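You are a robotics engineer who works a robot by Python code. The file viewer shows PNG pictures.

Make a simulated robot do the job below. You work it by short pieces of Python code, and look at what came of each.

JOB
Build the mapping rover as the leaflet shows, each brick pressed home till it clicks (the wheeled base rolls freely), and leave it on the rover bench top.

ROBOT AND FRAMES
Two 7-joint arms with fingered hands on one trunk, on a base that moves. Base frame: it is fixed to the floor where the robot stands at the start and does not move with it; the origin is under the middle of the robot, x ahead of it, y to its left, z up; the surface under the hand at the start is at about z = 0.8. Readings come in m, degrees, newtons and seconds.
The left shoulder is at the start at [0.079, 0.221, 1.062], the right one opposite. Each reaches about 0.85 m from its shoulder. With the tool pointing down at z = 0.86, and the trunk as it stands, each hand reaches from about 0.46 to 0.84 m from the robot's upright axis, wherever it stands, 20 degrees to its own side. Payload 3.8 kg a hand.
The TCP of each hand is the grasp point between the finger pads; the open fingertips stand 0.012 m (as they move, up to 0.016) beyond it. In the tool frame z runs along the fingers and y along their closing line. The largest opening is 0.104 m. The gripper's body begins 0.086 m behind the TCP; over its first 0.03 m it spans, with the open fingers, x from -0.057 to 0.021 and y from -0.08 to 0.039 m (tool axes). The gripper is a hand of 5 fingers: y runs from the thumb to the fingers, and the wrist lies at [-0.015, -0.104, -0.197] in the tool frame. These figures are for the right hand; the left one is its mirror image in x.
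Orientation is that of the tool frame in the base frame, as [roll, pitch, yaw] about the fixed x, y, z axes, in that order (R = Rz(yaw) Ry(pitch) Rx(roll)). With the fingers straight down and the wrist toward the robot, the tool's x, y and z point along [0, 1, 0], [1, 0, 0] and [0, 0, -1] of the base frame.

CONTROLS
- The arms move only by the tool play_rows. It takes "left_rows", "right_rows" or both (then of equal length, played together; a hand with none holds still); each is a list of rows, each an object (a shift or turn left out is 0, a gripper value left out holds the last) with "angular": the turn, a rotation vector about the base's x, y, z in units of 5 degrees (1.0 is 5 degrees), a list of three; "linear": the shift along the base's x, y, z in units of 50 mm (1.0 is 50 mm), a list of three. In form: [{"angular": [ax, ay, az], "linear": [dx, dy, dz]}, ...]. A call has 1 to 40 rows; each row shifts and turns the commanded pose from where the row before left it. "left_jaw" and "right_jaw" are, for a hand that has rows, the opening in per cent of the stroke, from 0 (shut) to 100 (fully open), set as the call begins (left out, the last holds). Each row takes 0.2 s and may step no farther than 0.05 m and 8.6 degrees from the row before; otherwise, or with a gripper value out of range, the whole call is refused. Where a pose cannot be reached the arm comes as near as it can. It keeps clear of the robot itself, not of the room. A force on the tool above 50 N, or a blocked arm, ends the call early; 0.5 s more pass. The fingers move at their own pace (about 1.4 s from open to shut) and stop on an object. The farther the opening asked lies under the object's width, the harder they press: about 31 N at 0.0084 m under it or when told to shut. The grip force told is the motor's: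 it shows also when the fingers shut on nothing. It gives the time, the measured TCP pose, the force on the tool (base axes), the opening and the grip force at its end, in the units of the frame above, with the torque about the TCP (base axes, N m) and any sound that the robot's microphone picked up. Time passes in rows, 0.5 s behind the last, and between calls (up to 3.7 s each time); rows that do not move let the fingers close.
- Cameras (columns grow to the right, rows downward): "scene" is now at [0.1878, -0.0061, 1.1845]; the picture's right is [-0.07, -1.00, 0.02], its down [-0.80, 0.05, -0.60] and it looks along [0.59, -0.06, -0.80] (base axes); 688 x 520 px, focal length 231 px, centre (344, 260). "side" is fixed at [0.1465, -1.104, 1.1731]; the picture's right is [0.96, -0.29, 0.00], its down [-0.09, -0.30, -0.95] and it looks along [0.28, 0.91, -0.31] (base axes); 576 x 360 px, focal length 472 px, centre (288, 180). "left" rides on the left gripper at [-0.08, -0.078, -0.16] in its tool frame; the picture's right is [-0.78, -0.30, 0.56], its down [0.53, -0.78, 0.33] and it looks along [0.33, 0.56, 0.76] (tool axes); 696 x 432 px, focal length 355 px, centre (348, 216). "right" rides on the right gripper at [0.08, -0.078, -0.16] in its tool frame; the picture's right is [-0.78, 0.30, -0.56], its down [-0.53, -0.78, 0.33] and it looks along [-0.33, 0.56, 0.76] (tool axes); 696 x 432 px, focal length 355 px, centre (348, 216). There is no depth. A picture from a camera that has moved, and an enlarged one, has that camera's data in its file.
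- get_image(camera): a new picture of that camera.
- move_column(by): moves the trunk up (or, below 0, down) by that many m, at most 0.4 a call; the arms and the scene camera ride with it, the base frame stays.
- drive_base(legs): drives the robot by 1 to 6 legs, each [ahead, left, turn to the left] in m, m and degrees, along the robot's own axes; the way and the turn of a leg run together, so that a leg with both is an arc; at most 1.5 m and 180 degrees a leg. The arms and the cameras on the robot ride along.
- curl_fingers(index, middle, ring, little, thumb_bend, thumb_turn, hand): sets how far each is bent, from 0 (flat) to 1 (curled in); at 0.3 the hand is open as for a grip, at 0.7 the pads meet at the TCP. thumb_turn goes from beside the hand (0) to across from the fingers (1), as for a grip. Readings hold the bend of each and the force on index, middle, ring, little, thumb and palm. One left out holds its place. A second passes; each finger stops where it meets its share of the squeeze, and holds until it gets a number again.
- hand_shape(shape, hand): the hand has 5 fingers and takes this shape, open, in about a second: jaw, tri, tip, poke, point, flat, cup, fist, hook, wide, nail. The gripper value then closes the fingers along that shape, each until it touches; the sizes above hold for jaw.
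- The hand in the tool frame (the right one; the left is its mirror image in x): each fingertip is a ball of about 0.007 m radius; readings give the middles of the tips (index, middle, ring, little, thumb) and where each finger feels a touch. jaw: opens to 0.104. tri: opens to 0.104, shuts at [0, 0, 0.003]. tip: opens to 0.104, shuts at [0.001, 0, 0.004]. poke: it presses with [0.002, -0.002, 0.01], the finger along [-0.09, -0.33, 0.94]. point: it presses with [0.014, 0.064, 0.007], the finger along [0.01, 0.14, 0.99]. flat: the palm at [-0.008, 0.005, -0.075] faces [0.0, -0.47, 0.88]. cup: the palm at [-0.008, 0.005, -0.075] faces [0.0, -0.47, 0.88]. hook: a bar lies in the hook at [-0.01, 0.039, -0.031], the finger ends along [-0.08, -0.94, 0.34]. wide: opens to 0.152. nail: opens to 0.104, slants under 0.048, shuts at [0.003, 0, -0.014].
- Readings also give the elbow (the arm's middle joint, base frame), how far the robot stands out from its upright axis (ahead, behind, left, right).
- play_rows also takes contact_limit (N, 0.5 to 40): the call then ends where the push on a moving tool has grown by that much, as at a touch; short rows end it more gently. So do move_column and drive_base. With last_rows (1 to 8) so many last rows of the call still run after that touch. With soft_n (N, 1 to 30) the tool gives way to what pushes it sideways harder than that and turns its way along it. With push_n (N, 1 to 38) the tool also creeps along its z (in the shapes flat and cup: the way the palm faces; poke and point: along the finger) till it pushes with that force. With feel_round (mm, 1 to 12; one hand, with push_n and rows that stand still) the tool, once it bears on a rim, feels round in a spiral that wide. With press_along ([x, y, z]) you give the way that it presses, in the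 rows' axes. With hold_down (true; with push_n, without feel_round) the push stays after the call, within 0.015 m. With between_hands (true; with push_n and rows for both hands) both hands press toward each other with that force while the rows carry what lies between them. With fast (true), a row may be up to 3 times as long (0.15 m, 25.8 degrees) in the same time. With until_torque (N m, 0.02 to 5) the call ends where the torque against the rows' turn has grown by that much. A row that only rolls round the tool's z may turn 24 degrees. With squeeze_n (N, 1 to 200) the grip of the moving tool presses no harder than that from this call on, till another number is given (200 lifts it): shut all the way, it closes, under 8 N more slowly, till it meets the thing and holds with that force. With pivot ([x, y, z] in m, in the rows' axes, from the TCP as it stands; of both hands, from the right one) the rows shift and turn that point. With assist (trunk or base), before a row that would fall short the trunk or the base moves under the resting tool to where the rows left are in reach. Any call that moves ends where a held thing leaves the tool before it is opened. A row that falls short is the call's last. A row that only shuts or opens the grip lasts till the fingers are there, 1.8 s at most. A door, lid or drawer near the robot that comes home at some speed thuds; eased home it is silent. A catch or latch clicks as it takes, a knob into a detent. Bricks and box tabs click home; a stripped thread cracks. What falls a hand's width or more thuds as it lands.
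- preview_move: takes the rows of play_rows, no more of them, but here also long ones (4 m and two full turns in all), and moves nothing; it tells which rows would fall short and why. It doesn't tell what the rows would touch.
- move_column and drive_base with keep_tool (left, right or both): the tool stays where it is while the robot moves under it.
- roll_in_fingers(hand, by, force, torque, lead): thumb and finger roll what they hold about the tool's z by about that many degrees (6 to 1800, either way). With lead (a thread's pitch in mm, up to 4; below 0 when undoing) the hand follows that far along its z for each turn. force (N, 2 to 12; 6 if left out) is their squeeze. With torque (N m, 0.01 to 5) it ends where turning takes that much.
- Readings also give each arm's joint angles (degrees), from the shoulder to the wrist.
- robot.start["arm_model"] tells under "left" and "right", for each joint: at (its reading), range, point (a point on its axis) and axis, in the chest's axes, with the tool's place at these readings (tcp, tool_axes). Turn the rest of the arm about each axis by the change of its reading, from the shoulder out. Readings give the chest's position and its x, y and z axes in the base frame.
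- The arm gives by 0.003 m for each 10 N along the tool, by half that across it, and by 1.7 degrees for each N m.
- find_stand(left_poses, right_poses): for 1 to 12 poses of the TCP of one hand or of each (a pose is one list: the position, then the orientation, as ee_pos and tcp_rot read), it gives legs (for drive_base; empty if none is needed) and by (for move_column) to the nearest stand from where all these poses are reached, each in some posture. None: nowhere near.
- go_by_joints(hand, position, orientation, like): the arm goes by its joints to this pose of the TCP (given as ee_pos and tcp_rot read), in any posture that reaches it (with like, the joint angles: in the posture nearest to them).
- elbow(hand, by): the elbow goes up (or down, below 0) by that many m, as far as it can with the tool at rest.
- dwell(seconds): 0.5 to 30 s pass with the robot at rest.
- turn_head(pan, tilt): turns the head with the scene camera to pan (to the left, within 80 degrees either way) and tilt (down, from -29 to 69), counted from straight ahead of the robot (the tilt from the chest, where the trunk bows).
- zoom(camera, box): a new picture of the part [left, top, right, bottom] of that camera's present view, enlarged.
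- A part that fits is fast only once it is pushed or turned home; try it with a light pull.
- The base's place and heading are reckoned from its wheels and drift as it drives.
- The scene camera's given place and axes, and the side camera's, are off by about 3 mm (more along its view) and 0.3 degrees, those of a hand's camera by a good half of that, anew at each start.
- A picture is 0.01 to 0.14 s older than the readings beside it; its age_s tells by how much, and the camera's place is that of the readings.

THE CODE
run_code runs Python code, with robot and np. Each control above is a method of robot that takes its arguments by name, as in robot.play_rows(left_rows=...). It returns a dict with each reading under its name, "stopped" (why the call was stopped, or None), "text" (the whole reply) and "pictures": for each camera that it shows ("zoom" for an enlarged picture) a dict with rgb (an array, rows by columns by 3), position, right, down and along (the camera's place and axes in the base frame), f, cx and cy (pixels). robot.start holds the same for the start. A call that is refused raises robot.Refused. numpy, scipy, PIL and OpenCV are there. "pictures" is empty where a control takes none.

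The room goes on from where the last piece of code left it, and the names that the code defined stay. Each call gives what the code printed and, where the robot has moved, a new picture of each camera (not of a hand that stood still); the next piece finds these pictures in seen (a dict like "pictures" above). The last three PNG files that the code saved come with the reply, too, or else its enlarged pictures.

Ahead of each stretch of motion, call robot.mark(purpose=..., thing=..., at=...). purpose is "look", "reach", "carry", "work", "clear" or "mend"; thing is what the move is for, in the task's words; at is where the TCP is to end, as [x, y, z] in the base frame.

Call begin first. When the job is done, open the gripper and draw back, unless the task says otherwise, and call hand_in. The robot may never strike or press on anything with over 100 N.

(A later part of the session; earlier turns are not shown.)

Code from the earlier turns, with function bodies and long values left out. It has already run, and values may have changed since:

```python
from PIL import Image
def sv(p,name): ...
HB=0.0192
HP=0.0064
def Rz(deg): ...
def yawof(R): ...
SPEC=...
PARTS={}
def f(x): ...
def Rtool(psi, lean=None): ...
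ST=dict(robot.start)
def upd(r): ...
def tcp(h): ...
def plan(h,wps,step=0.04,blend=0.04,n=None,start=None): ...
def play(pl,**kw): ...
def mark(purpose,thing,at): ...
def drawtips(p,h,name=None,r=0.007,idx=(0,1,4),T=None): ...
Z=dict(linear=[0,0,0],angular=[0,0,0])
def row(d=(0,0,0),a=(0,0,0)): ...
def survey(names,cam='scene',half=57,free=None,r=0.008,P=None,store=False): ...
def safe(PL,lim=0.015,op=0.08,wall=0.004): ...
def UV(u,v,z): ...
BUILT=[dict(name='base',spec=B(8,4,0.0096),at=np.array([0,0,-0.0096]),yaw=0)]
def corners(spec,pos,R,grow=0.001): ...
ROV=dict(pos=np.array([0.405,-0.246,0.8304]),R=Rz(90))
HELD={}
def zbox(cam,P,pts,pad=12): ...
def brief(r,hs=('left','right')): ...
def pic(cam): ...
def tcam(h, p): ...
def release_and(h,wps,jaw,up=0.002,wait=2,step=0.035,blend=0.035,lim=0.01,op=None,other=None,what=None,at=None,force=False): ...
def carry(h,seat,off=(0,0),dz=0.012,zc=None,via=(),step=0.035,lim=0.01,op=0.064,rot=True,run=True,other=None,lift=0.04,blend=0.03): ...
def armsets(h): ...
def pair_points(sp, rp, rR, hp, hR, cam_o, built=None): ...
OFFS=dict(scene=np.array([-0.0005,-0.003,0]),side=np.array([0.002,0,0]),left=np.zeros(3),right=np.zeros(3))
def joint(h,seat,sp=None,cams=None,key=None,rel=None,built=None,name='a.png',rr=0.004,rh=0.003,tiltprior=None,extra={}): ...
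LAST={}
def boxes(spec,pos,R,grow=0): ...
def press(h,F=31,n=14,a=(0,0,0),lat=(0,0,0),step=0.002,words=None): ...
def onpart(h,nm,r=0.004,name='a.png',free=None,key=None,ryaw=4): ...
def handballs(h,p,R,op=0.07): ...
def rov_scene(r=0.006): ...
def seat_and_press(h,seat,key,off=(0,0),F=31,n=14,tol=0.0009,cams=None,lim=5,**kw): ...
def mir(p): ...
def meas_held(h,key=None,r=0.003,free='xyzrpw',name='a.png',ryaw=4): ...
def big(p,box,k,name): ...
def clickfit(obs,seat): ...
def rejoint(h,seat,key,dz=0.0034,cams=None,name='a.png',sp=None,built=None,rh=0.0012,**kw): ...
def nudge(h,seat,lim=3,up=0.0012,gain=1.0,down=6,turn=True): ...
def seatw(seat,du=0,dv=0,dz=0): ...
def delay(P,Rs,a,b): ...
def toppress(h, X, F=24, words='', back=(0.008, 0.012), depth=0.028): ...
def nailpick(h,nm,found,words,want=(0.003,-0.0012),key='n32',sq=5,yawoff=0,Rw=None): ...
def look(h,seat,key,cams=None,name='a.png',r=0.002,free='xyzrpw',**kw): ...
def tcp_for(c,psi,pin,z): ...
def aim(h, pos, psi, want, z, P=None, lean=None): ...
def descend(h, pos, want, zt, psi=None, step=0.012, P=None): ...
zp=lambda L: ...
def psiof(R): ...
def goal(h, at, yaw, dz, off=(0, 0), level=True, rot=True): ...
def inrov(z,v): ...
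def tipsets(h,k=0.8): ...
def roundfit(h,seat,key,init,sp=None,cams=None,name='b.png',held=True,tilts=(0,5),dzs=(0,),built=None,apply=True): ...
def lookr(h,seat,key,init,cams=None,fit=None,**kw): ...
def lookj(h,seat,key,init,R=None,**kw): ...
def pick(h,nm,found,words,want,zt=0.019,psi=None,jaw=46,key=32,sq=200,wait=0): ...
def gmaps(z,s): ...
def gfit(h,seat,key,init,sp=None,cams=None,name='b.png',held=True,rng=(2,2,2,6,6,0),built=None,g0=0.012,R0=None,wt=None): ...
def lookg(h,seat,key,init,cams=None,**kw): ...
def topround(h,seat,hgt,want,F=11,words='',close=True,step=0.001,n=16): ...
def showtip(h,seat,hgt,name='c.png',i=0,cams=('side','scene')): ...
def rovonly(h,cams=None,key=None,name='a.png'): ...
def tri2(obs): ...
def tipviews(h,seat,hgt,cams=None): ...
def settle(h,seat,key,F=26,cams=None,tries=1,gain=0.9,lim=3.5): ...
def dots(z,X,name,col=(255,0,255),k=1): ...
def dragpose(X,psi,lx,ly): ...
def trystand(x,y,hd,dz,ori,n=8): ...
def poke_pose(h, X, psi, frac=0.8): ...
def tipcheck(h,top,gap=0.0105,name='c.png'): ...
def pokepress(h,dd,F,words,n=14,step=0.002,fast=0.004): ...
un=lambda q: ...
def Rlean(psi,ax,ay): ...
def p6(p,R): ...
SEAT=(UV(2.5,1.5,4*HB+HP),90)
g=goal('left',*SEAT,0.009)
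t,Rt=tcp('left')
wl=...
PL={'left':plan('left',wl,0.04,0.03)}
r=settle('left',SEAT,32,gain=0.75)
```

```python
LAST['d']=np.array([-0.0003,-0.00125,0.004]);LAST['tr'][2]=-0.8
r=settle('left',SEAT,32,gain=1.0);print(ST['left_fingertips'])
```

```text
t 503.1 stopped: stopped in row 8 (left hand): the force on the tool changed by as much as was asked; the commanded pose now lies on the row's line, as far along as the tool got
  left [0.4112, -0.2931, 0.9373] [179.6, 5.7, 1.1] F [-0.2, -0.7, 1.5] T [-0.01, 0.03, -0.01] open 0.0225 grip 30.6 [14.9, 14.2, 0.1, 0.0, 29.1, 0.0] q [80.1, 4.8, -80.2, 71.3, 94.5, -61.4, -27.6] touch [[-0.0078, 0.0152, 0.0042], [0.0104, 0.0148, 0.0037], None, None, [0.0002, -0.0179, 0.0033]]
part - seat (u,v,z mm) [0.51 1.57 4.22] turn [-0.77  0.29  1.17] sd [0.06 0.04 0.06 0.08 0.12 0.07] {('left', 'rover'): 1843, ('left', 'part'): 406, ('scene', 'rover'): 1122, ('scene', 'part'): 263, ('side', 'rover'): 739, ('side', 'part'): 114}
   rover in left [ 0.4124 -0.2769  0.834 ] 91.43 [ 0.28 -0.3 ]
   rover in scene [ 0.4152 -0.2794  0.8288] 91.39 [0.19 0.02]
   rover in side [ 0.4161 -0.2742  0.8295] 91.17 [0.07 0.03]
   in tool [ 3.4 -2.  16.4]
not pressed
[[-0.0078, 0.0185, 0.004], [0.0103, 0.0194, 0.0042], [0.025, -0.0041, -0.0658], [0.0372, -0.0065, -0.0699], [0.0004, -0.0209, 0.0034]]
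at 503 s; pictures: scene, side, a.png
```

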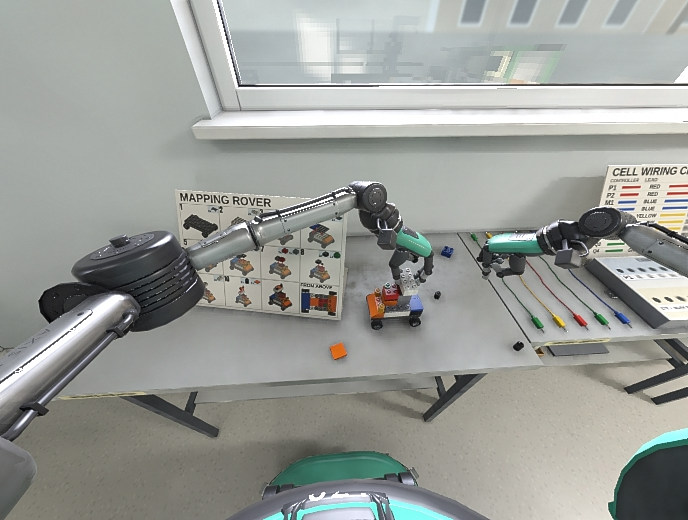

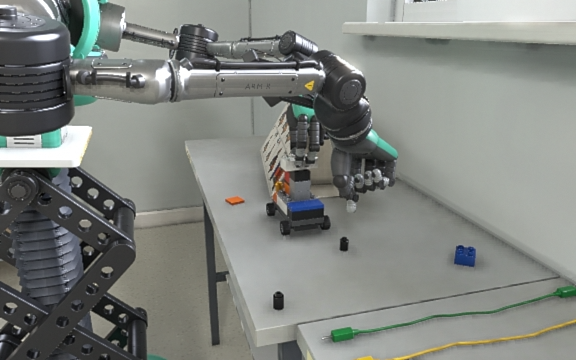

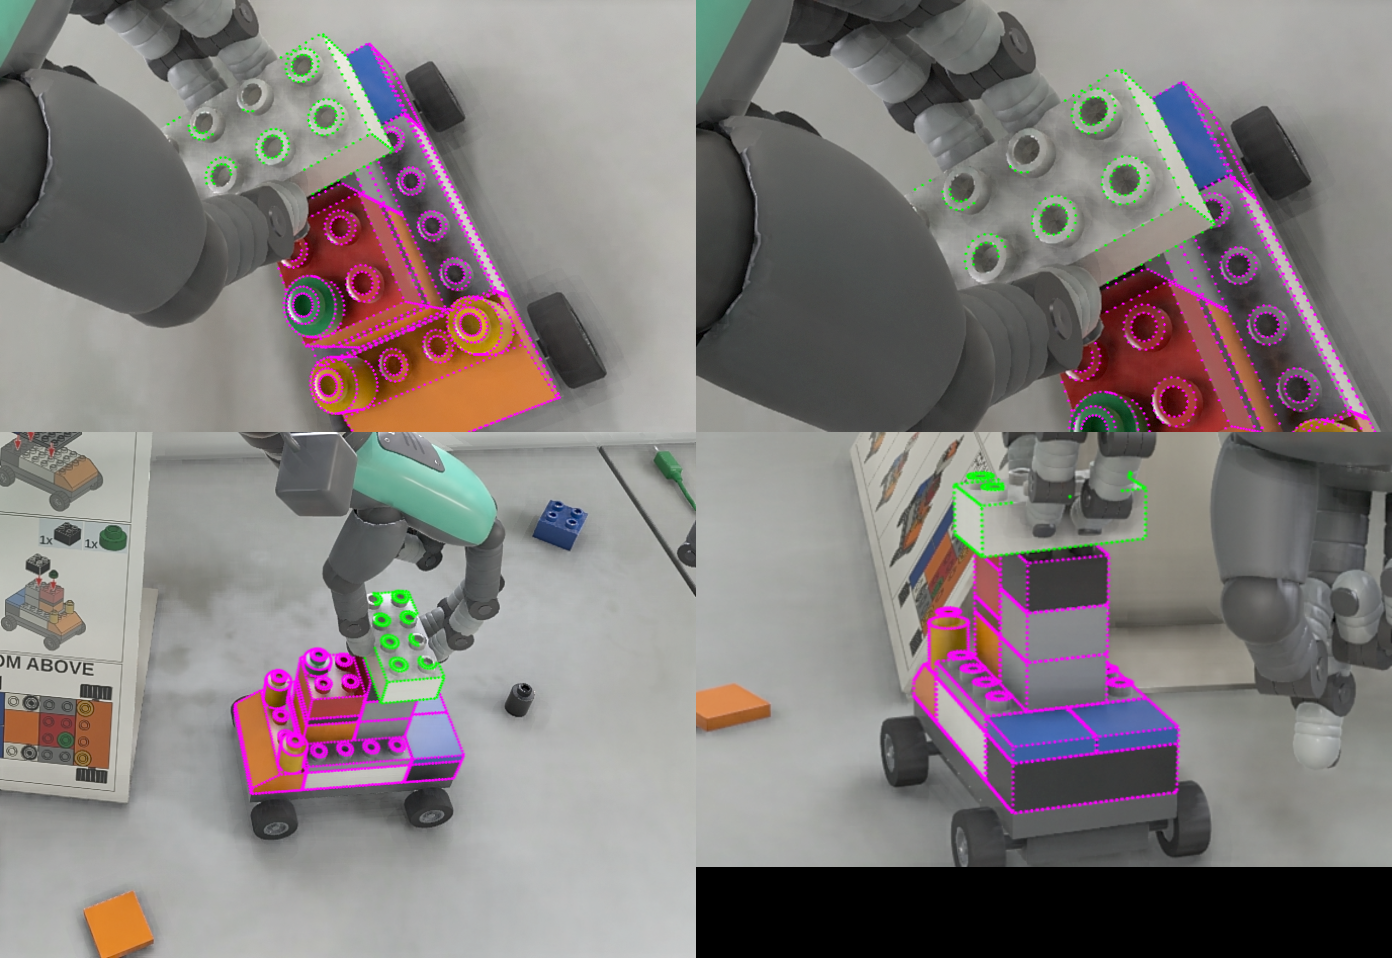

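```python
d=-(Rz(yawof(ROV['R']))@np.array([0.0003,0.0015,0]))
mark('work','white 2x4 brick',tcp('left')[0]+d-[0,0,0.001])
r=upd(robot.play_rows(left_rows=[row(d/5,[0,0,-0.14])]*5+[Z],push_n=2,press_along=[0,0,-1]));brief(r,['left'])
d,tr=rejoint('left',SEAT,32,dz=0.0036,rh=0.001)
```

```text
t 504.6 stopped: None
  left [0.4127, -0.2942, 0.9369] [179.5, 5.6, 0.6] F [0.1, -0.8, 1.9] T [-0.04, -0.04, 0.03] open 0.0225 grip 30.7 [14.8, 15.4, 0.1, 0.0, 28.8, 0.0] q [80.0, 4.4, -80.0, 70.5, 94.8, -61.6, -28.6] touch [[-0.0083, 0.0154, 0.004], [0.0093, 0.0156, 0.0039], None, None, [-0.0001, -0.0165, 0.0035]]
part - seat (u,v,z mm) [-0.01  0.17  3.5 ] turn [-0.25  0.04 -0.28] sd [0.07 0.04 0.06 0.08 0.13 0.07] {('left', 'rover'): 1967, ('left', 'part'): 406, ('scene', 'rover'): 1146, ('scene', 'part'): 266, ('side', 'rover'): 739, ('side', 'part'): 109}
   rover in left [ 0.4137 -0.2768  0.832 ] 91.22 [ 0.32 -0.37]
   rover in scene [ 0.4152 -0.2793  0.8287] 91.24 [0.19 0.05]
   rover in side [ 0.4158 -0.2744  0.8296] 91.03 [0.1  0.08]
   in tool [ 3.3 -2.  16.9]
at 505 s; pictures: scene, side, a.png
```

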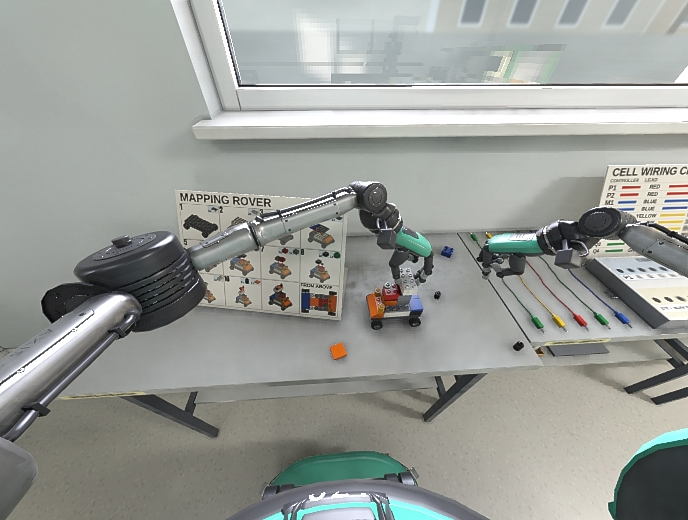

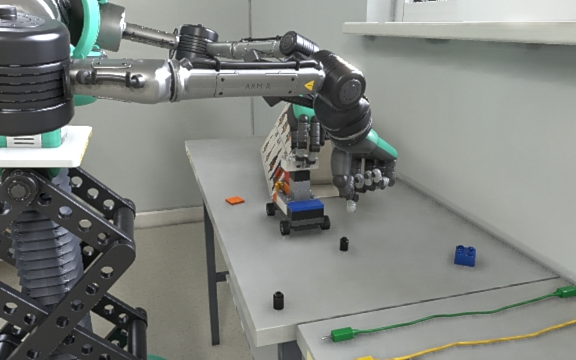

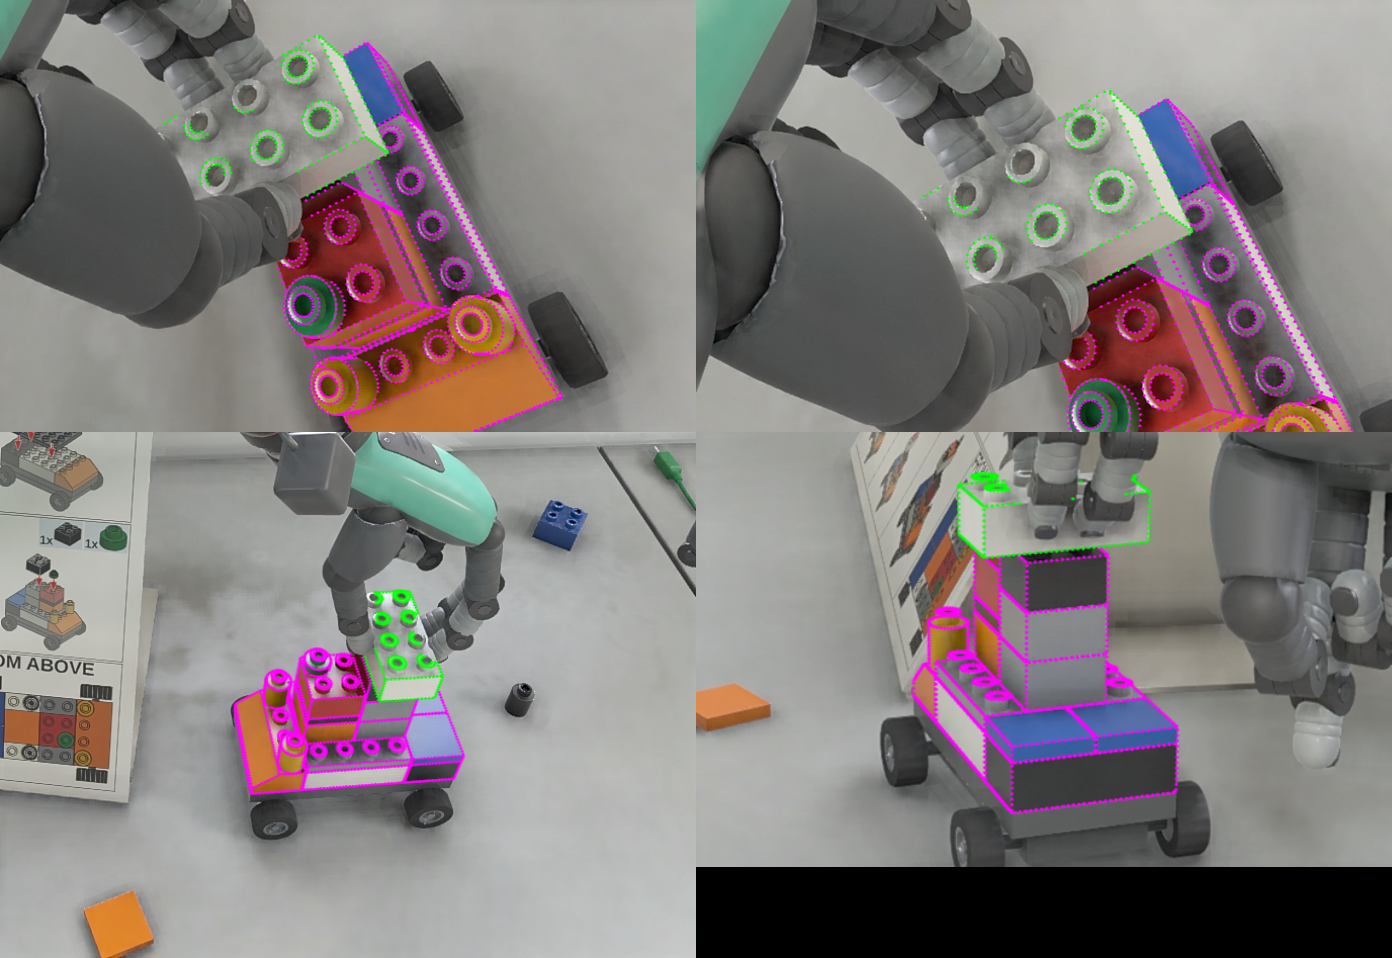

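```python
r=press('left',26,14);d,tr=rejoint('left',SEAT,32,dz=0.0002,rh=0.0005,name='b.png')
```

```text
t 507.8 stopped: stopped in row 12 (left hand): the force on the tool changed by as much as was asked; the commanded pose now lies on the row's line, as far along as the tool got
  left [0.4135, -0.2977, 0.9323] [178.9, 5.2, 0.4] F [-1.0, 0.7, 5.4] T [0.01, -0.02, 0.0] open 0.0227 grip 30.7 [16.2, 14.3, 0.1, 0.0, 30.4, 0.0] q [78.9, 4.0, -79.4, 70.0, 94.0, -61.1, -29.5] touch [[-0.0081, 0.0147, 0.0031], [0.0107, 0.0146, 0.0034], None, None, [-0.0002, -0.0167, 0.0022]]
  + heard : click
part - seat (u,v,z mm) [-0.9   0.09 -0.63] turn [-0.46  4.34 -0.82] sd [0.09 0.05 0.07 0.1  0.18 0.11] {('left', 'rover'): 1940, ('left', 'part'): 147, ('scene', 'rover'): 1123, ('scene', 'part'): 106, ('side', 'rover'): 747, ('side', 'part'): 82}
   rover in left [ 0.4147 -0.2792  0.8324] 92.02 [ 0.39 -0.09]
   rover in scene [ 0.4155 -0.2815  0.8293] 92.04 [ 0.22 -0.07]
   rover in side [ 0.4169 -0.2757  0.8291] 91.82 [0.1  0.03]
   in tool [ 3.4 -1.4 16.9]
at 508 s; pictures: scene, left, side, b.png
```

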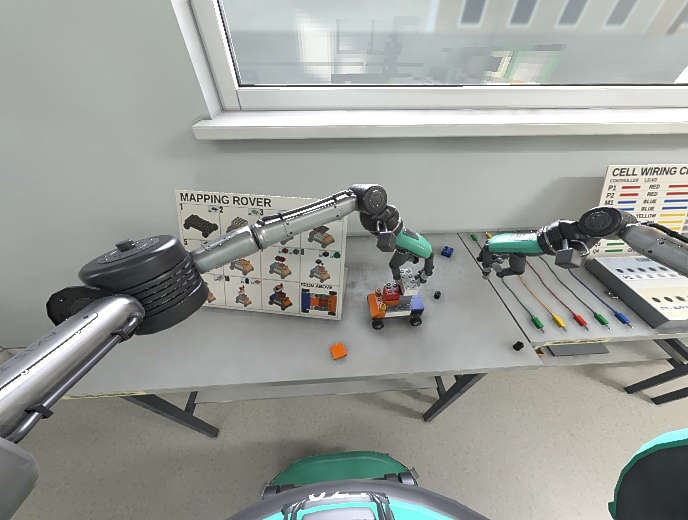

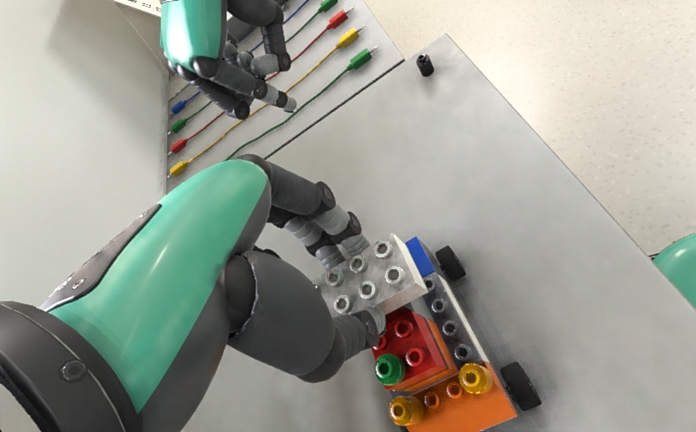

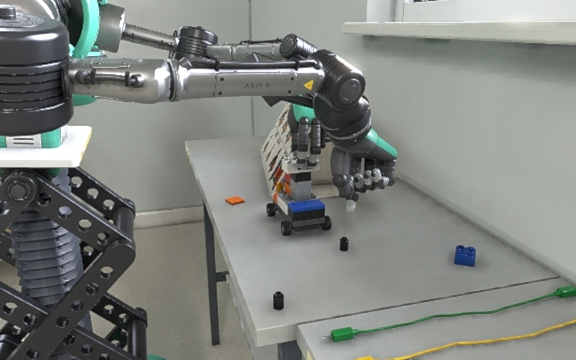

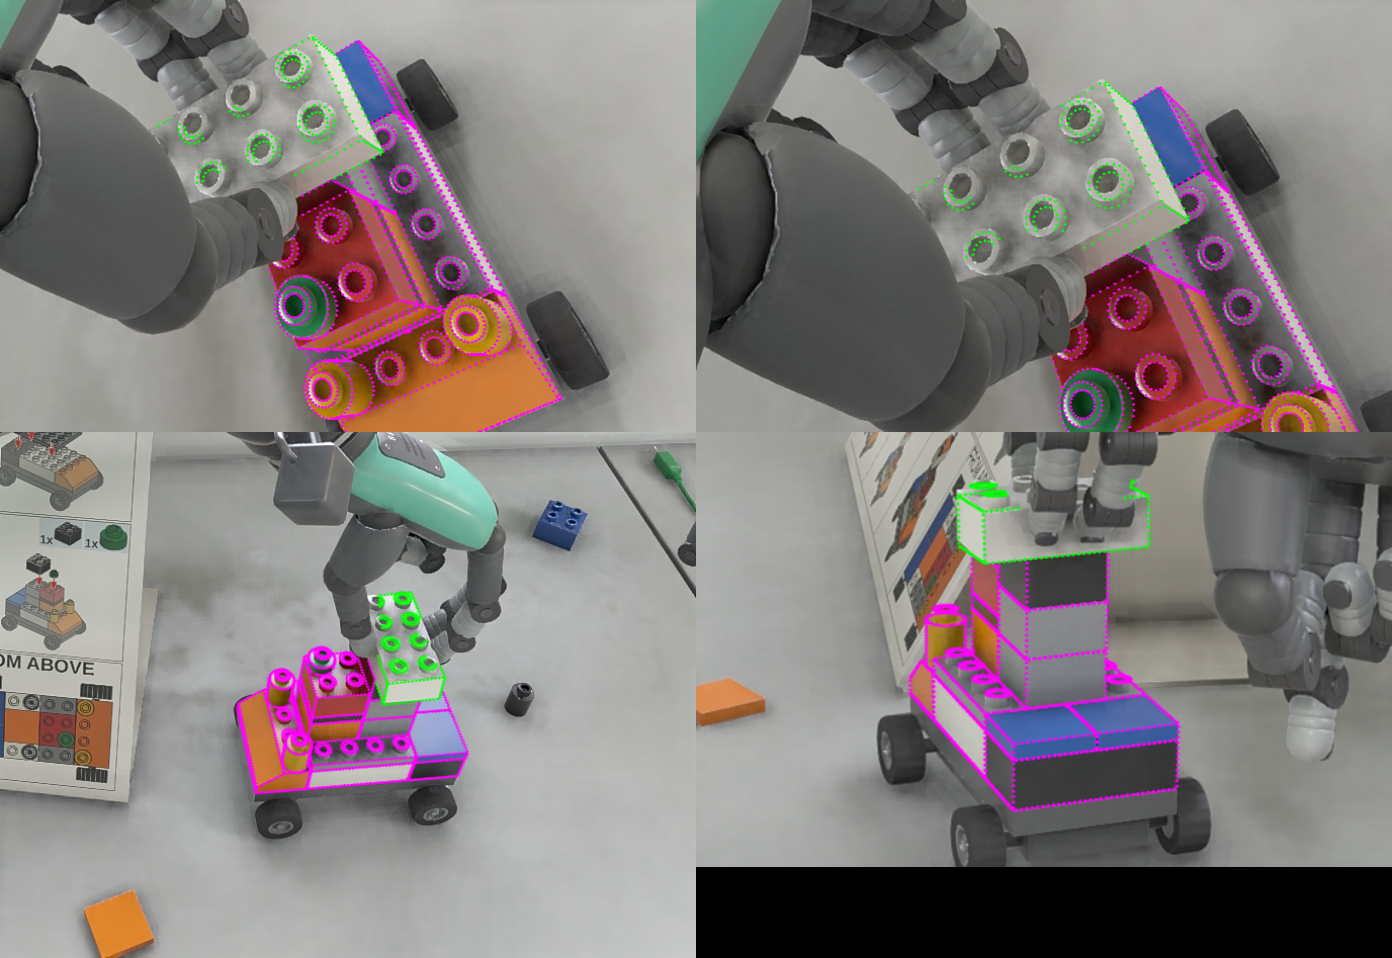

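```python
d,tr=rejoint('left',SEAT,32,dz=0.0,rh=0.001,name='b.png')
if np.linalg.norm(d)<0.0007:
    BUILT.append(dict(name='whiteC',spec=SPEC['w24'],at=SEAT[0].copy(),yaw=90))
    o_=survey(['otile'],r=0.004);OT=o_['otile'][0]-OFFS['scene'];yt=yawof(o_['otile'][1]);print(OT,yt)
    t,Rt=tcp('left');g=tcp_for(OT,yt-90,(0.003,-0.0012),0.835)
    wl=[(t+[0,0,0.036],None),(np.array([0.335,-0.17,0.955]),Rtool(-76)),(np.r_[g[0][:2],0.90],g[1]),g]
    PL={'left':plan('left',wl,0.035,0.035)};safe(PL,lim=0.02,op=0.104);print(PL['left'][0].round(3))
```

```text
part - seat (u,v,z mm) [0.05 0.18 0.14] turn [-0.42  0.18 -0.37] sd [0.07 0.04 0.06 0.09 0.14 0.07] {('left', 'rover'): 1891, ('left', 'part'): 398, ('scene', 'rover'): 1136, ('scene', 'part'): 253, ('side', 'rover'): 713, ('side', 'part'): 100}
   rover in left [ 0.4147 -0.2789  0.8329] 92.04 [ 0.35 -0.22]
   rover in scene [ 0.4158 -0.2816  0.8288] 91.97 [0.17 0.03]
   rover in side [ 0.4168 -0.276   0.8292] 91.87 [0.11 0.01]
   in tool [ 3.  -2.  15.7]
scene otile [ 0.3161 -0.1313  0.8   ] d mm [ 0.8 -2.   0. ] yaw 18.7 0.2 0.67
[ 0.3146 -0.1293  0.8   ] 18.65702140215504
left rows 12 leaf (0.065, 7, 12) wall (0.26, 13) sill 0.192 ikerr 0.0001 q [ 68.  44. -92. 119.  58. -46.   8.]
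hand gap 0.09
['every row is in reach']
SAFE
[[ 0.414 -0.298  0.932]
 [ 0.414 -0.298  0.941]
 [ 0.412 -0.296  0.961]
 [ 0.4   -0.275  0.966]
 [ 0.382 -0.247  0.963]
 [ 0.365 -0.219  0.96 ]
 [ 0.348 -0.192  0.957]
 [ 0.334 -0.167  0.945]
 [ 0.322 -0.148  0.924]
 [ 0.314 -0.135  0.896]
 [ 0.312 -0.131  0.866]
 [ 0.312 -0.131  0.843]
 [ 0.312 -0.131  0.835]]
at 508 s; pictures: scene, side, b.png
```

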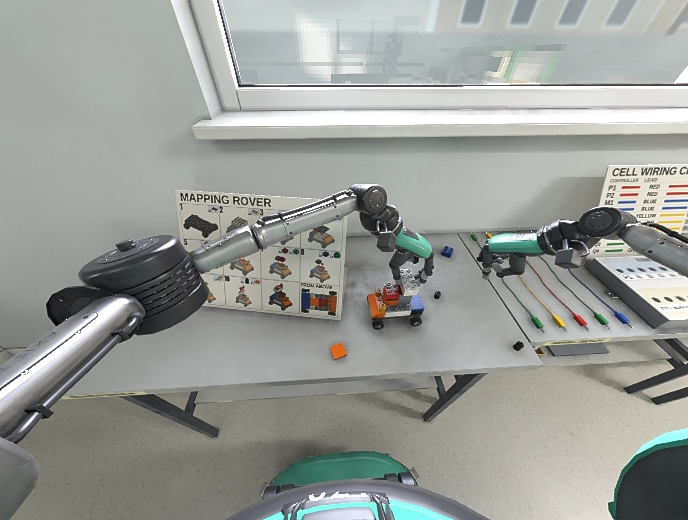

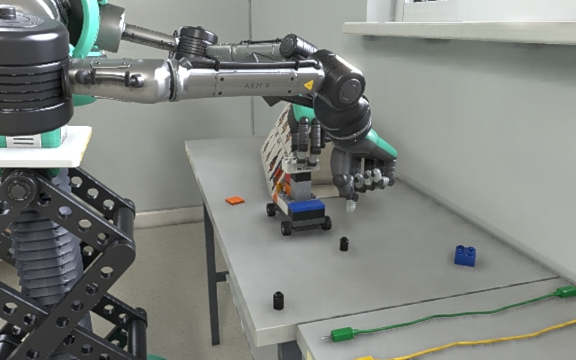

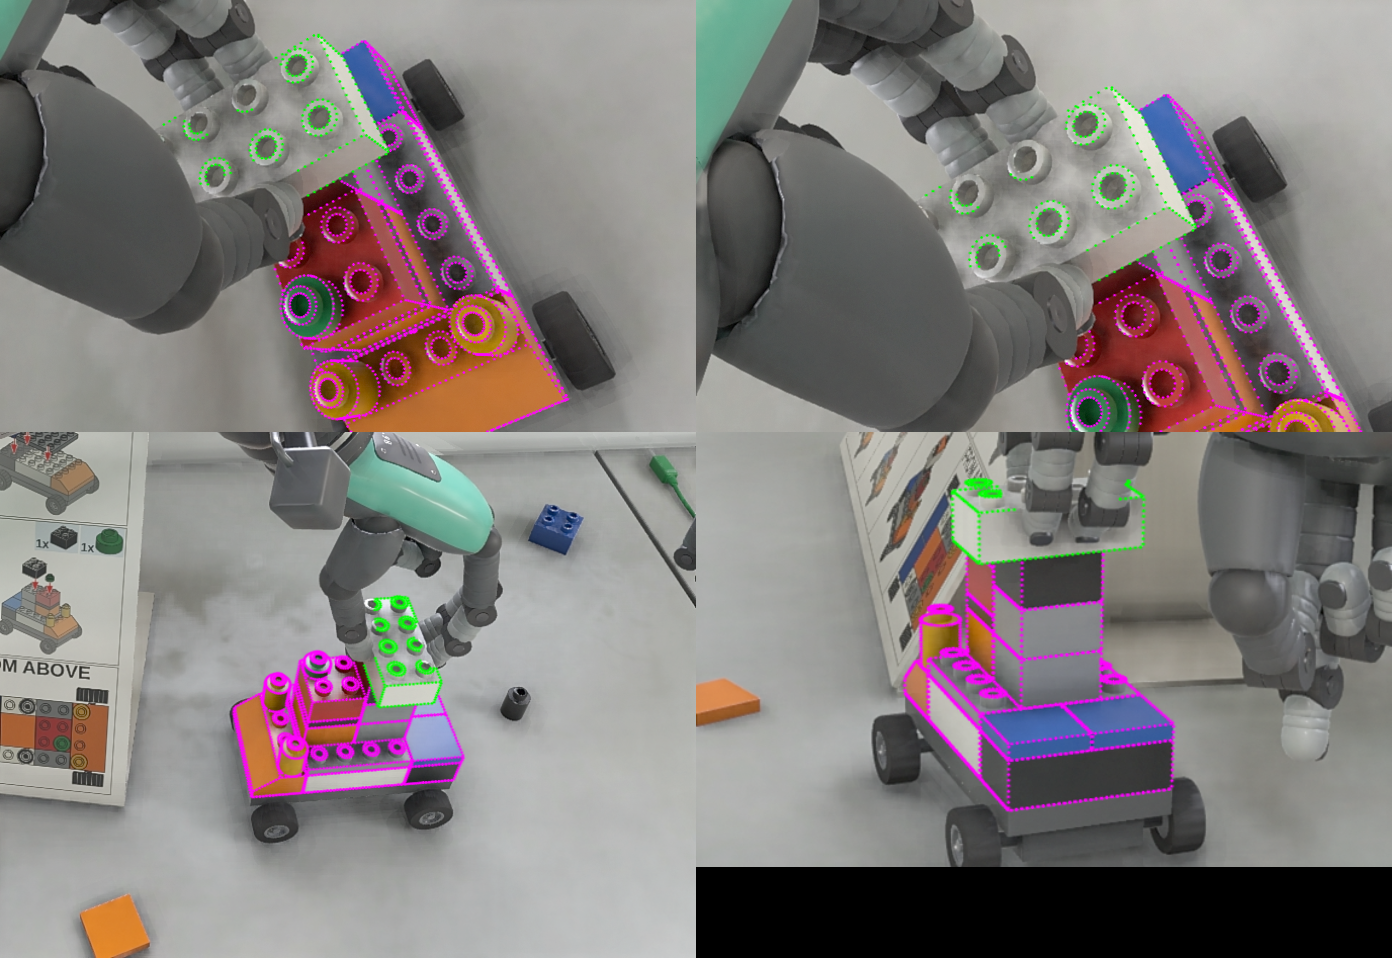

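```python
PARTS['otile'].update(pos=OT.copy(),yaw=yt)
r=release_and('left',wl,46,up=0.0012,wait=2,step=0.033,blend=0.035,lim=0.02,what=('reach','orange tile'))
if r:
    r=upd(robot.hand_shape(shape='nail',hand='left'));brief(r,['left'])
    ol=onpart('left','otile',name='a.png');z=rov_scene();sv(z,'b.png')
```

```text
left rows 13 leaf (0.065, 7, 13) wall (0.26, 13) sill 0.192 ikerr 0.0001 q [ 68.  44. -91. 119.  58. -46.   8.]
hand gap 0.09
['every row is in reach']
SAFE
t 511.5 stopped: None
  left [0.3124, -0.1292, 0.8345] [180.0, 0.3, 18.7] F [0.3, 0.2, -0.1] T [0.01, 0.01, 0.01] open 0.0481 grip 0.1 [0.0, 0.1, 0.1, 0.0, 0.1, 0.0] q [67.5, 44.1, -90.9, 119.5, 57.9, -45.6, 7.9] touch None
t 512.4 stopped: None
  left [0.3123, -0.1293, 0.835] [179.9, 0.3, 18.7] F [0.2, 0.0, 0.2] T [-0.01, 0.0, 0.0] open 0.0939 grip 0.1 [0.1, 0.1, 0.0, 0.1, 0.1, 0.0] q [67.5, 44.2, -90.8, 119.6, 57.9, -45.6, 7.9] touch None
left otile [ 0.3161 -0.1295  0.8   ] yaw 18.4 in tool [ 5.8  0.6 33.9] inl 0.96
rover/scene [ 0.4151 -0.2816  0.83  ] yaw 91.93 tilt [0. 0.] inl 0.66 1876 sd [0.03 0.03 0.06]
at 513 s; pictures: scene, left, side, a.png, b.png
```

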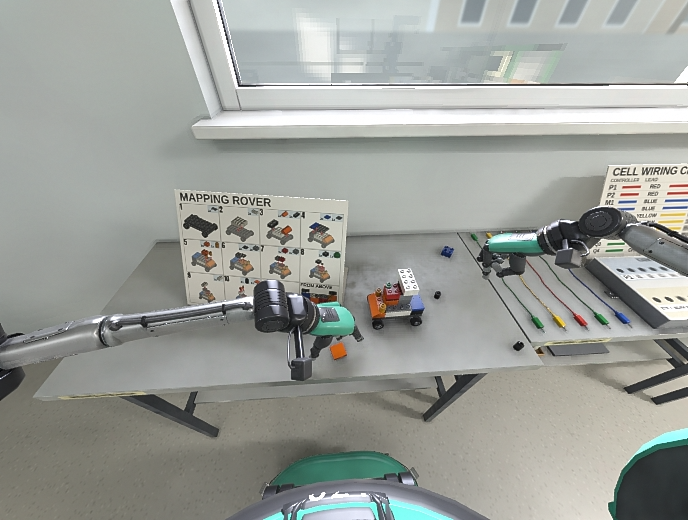

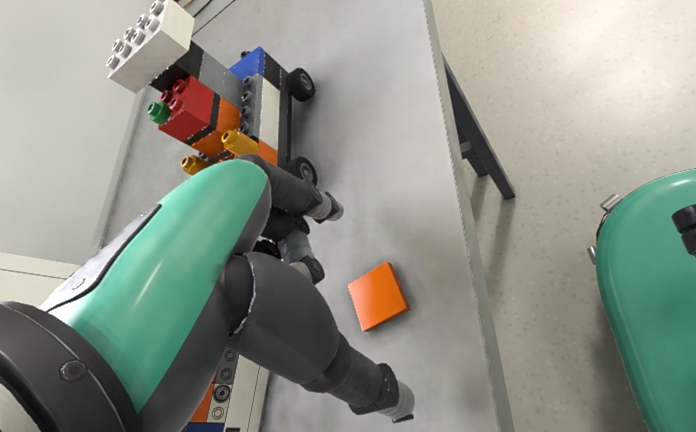

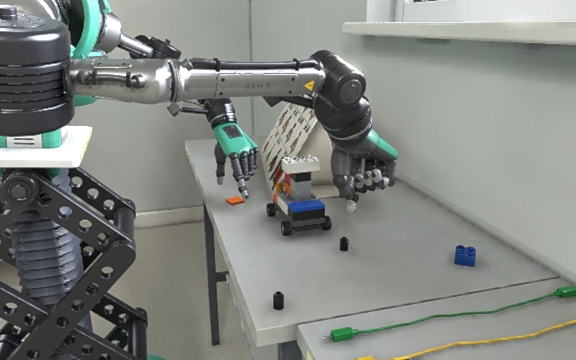

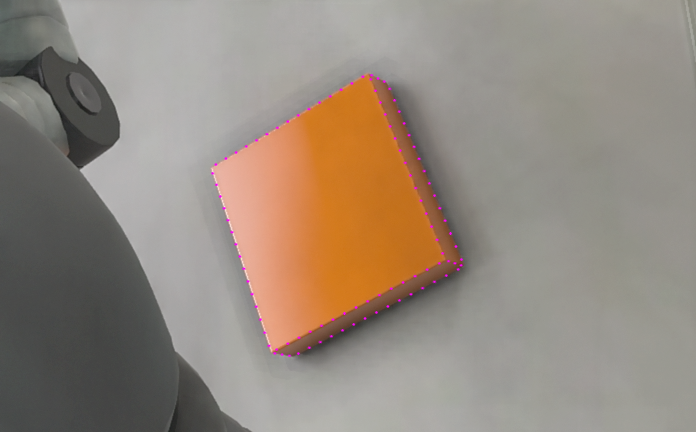

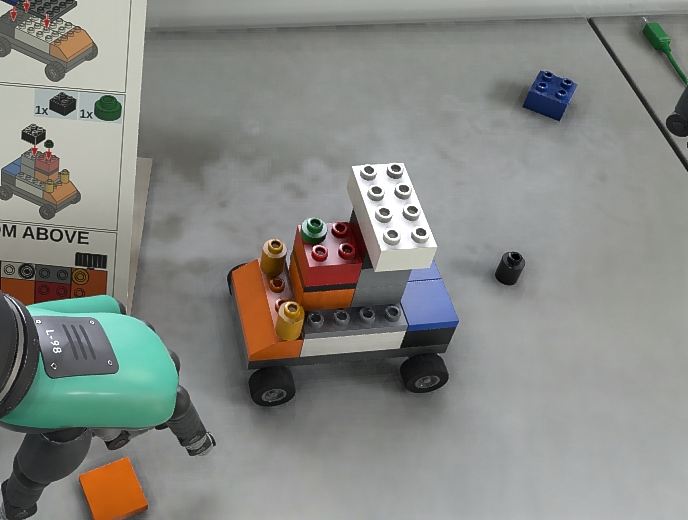

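```python
w=descend('left',ol[0],(0.002,-0.0012),0.014,yawof(ol[1])-90)
mark('reach','orange tile',w[-1][0]);r=play({'left':delay(*plan('left',w,0.007,0.004),1,0)},left_jaw=41);brief(r,['left']);print(r['left_fingertips'])
PARTS['otile'].update(pos=ol[0].copy(),yaw=yawof(ol[1]));ol=onpart('left','otile',name='a.png',key='n32')
P=pic('left');z=zbox('left',P,corners(SPEC['t22'],ol[0],ol[1]),30);t,Rt=tcam('left',P);T=np.array(ST['left_fingertips'])
im=drawtips(z,'left',T=[t+Rt@T[0],t+Rt@T[4]],idx=(0,1),r=0.007);Image.fromarray(im).save('b.png')
```

```text
t 514.9 stopped: None
  left [0.317, -0.1297, 0.8147] [-179.9, 0.2, 18.4] F [0.4, -0.3, 0.9] T [0.0, -0.04, -0.01] open 0.0421 grip 0.1 [0.0, 0.0, 0.1, 0.1, 0.0, 0.0] q [66.0, 42.8, -91.7, 116.3, 57.3, -43.9, 6.2] touch None
[[-0.002, 0.0284, -0.0141], [0.0092, -0.0033, -0.0471], [0.0246, -0.0068, -0.0559], [0.0358, -0.0076, -0.0625], [-0.0011, -0.0291, -0.0149]]
left otile [ 0.3172 -0.1301  0.8   ] yaw 18.7 in tool [ 1.3 -2.1 15. ] inl 0.72
at 515 s; pictures: scene, left, side, a.png, b.png
```

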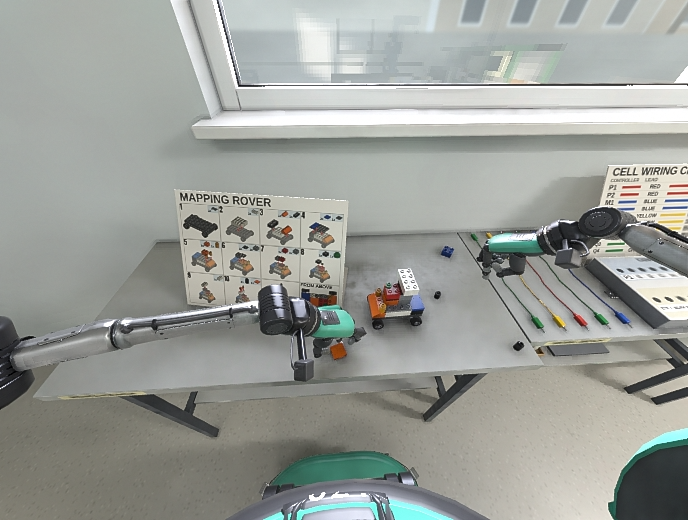

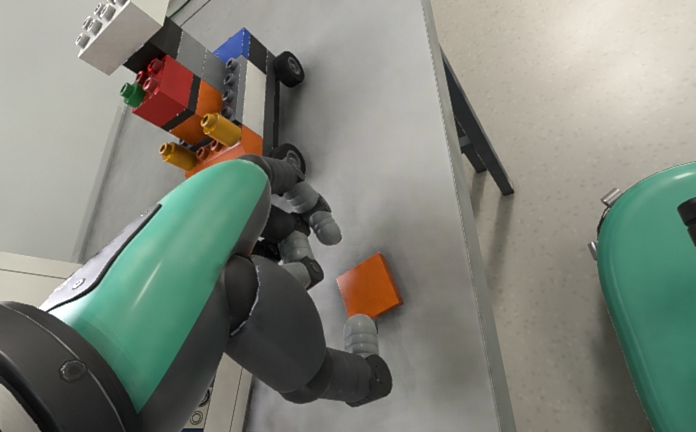

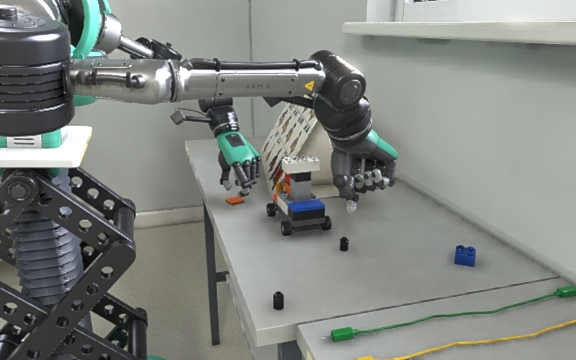

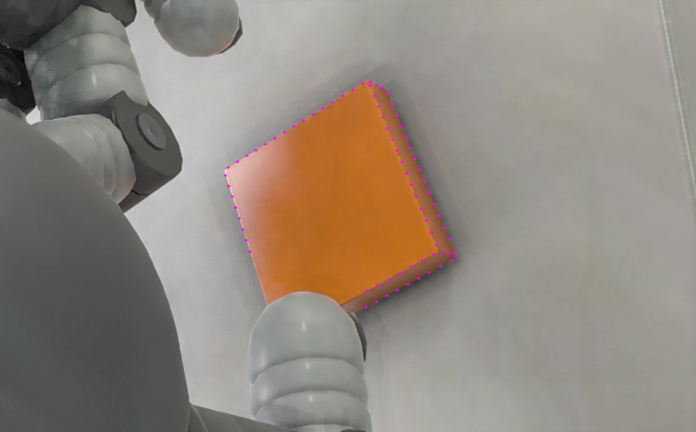

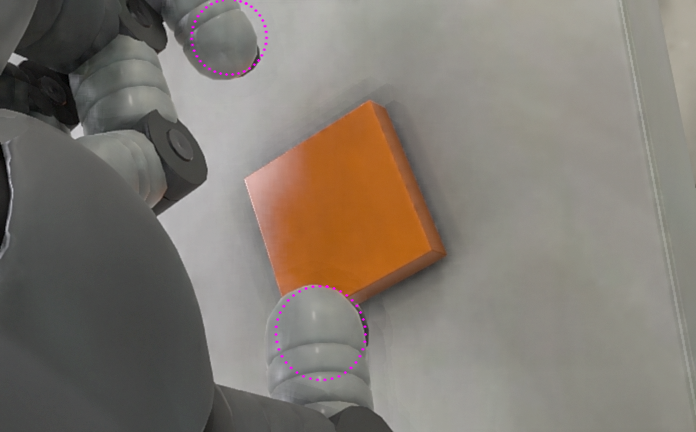

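```python
nailpick('left','otile',ol,'orange tile',want=(0.0005,-0.0006),key='n32',yawoff=-90);print(ST['left_fingertips'])
Hd=HELD['left'];P=pic('side');z=zbox('side',P,corners(Hd['spec'],Hd['pos'],Hd['Rw']),14);sv(z,'c.png')
```

```text
t 515.8 stopped: None
  left [0.3181, -0.1286, 0.796] [179.9, -0.3, 18.8] F [-0.5, -1.3, 0.1] T [0.0, 0.02, 0.0] open 0.0425 grip 0.0 [0.0, 0.1, 0.1, 0.1, 0.1, 0.0] q [65.1, 42.4, -93.7, 114.6, 54.4, -41.4, 7.1] touch None
t 518.2 stopped: None
  left [0.3168, -0.1288, 0.7934] [180.0, -0.3, 18.9] F [0.1, 0.4, 4.3] T [-0.03, -0.01, -0.02] open 0.0271 grip 4.9 [7.0, 0.0, 0.0, 0.1, 5.6, 0.1] q [64.7, 42.4, -93.7, 114.3, 54.2, -41.0, 7.0] touch [[-0.0018, 0.0146, -0.0098], None, None, None, [-0.0003, -0.0168, -0.0109]]
  + left_mean force : [-0.02, -0.4, 3.05]
t 519.2 stopped: None
  left [0.317, -0.1289, 0.8152] [179.8, -0.5, 18.9] F [0.3, 0.8, -0.3] T [0.03, -0.01, 0.0] open 0.0264 grip 5.1 [5.1, 0.0, 0.0, 0.0, 5.1, 0.1] q [66.4, 43.4, -92.4, 117.1, 55.9, -43.5, 7.6] touch [[-0.0012, 0.0143, -0.0102], None, None, None, [-0.0003, -0.016, -0.0094]]
held [ 0.3157 -0.1281  0.8218] yaw 18.15 tilt [-2.56 -1.51] in tool [-0.3 -1.6 -5.4] inl 0.55 sd [0.27 0.13 0.4  0.4  0.44 0.21]
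[[-0.003, 0.0201, -0.0123], [0.0086, -0.0022, -0.0577], [0.0257, -0.0061, -0.0638], [0.0365, -0.0064, -0.069], [-0.0015, -0.0224, -0.0153]]
at 519 s; pictures: scene, left, side, a.png, c.png
```

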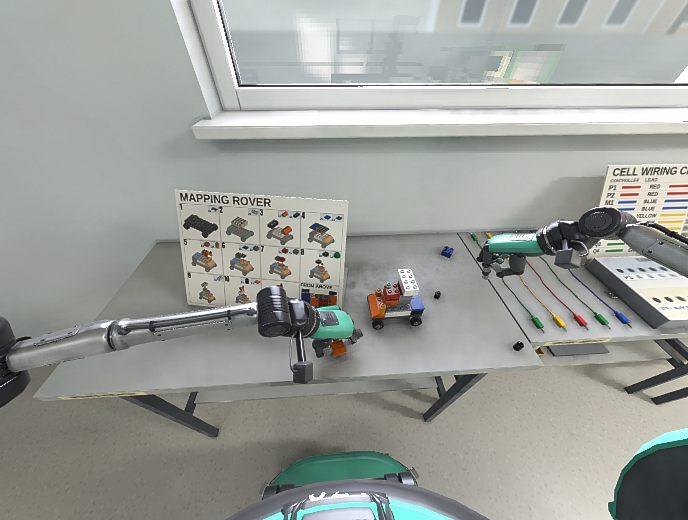

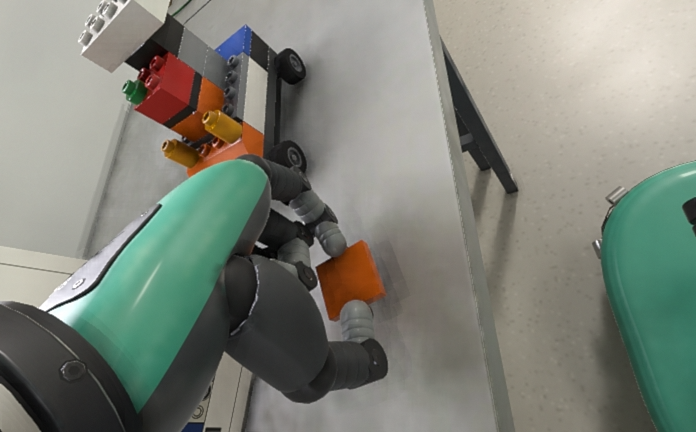

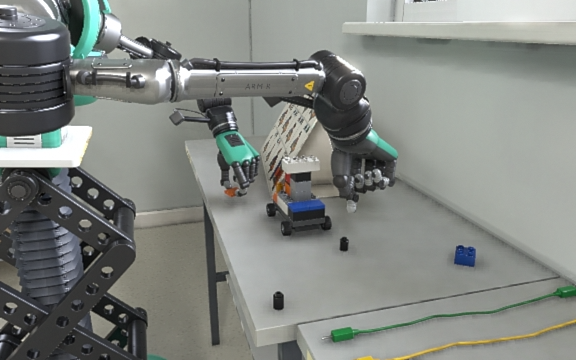

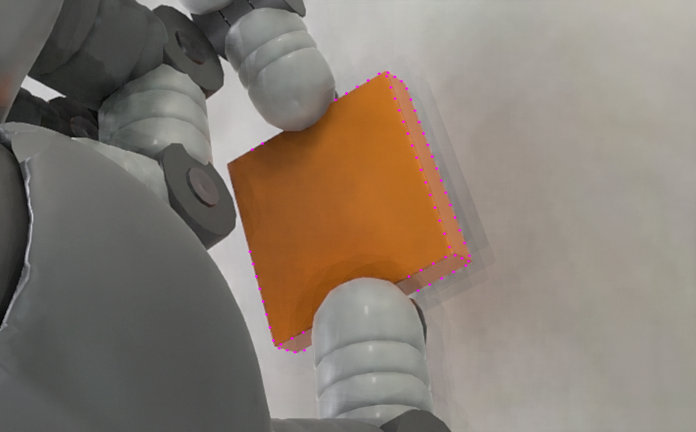

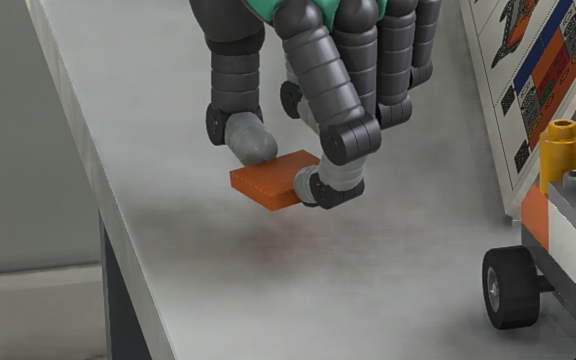

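```python
SEAT=(UV(2.5,1.5,5*HB+HP),-90);g=goal('left',*SEAT,0.011);print(g[0],psiof(g[1]))
r=carry('left',SEAT,dz=0.011,zc=0.957,lift=0.07,via=[(np.array([0.345,-0.18,0.955]),Rtool(-78))],step=0.03,op=0.034)
if r: look('left',SEAT,'n32',r=0.002)
```

```text
[ 0.4143 -0.2973  0.9396] -87.31402435448757
left rows 13 leaf (0.052, 7, 0) wall (0.272, 13) sill 0.205 ikerr 0.0002 q [ 81.   6. -81.  74.  91. -59. -24.]
hand gap 0.092
['every row is in reach']
SAFE
t 522.2 stopped: None
  left [0.4143, -0.2982, 0.9414] [179.2, 2.7, 2.7] F [-1.0, -0.2, 0.3] T [-0.02, 0.0, 0.0] open 0.0271 grip 5.0 [5.2, 0.0, 0.1, 0.0, 5.3, 0.0] q [80.5, 5.4, -80.7, 74.0, 90.7, -59.1, -23.9] touch [[0.0015, 0.0146, -0.0102], None, None, None, [0.0, -0.0167, -0.0089]]
alone: inl 0.63 [-5.5   1.91]
part - seat (u,v,z mm) [-1.18  0.47 12.25] turn [-4.24  1.54  0.79] sd [0.07 0.06 0.09 0.26 0.28 0.16] {('left', 'rover'): 1936, ('left', 'part'): 103, ('scene', 'rover'): 1280, ('scene', 'part'): 51, ('side', 'rover'): 918, ('side', 'part'): 42}
   rover in left [ 0.4145 -0.2799  0.8329] 91.84 [ 0.13 -0.17]
   rover in scene [ 0.416  -0.2822  0.8286] 91.9 [0.1  0.05]
   rover in side [ 0.4165 -0.2776  0.8298] 91.71 [-0.04  0.11]
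   in tool [ 0.1 -1.9 -6.4]
at 522 s; pictures: scene, left, side, a.png
```

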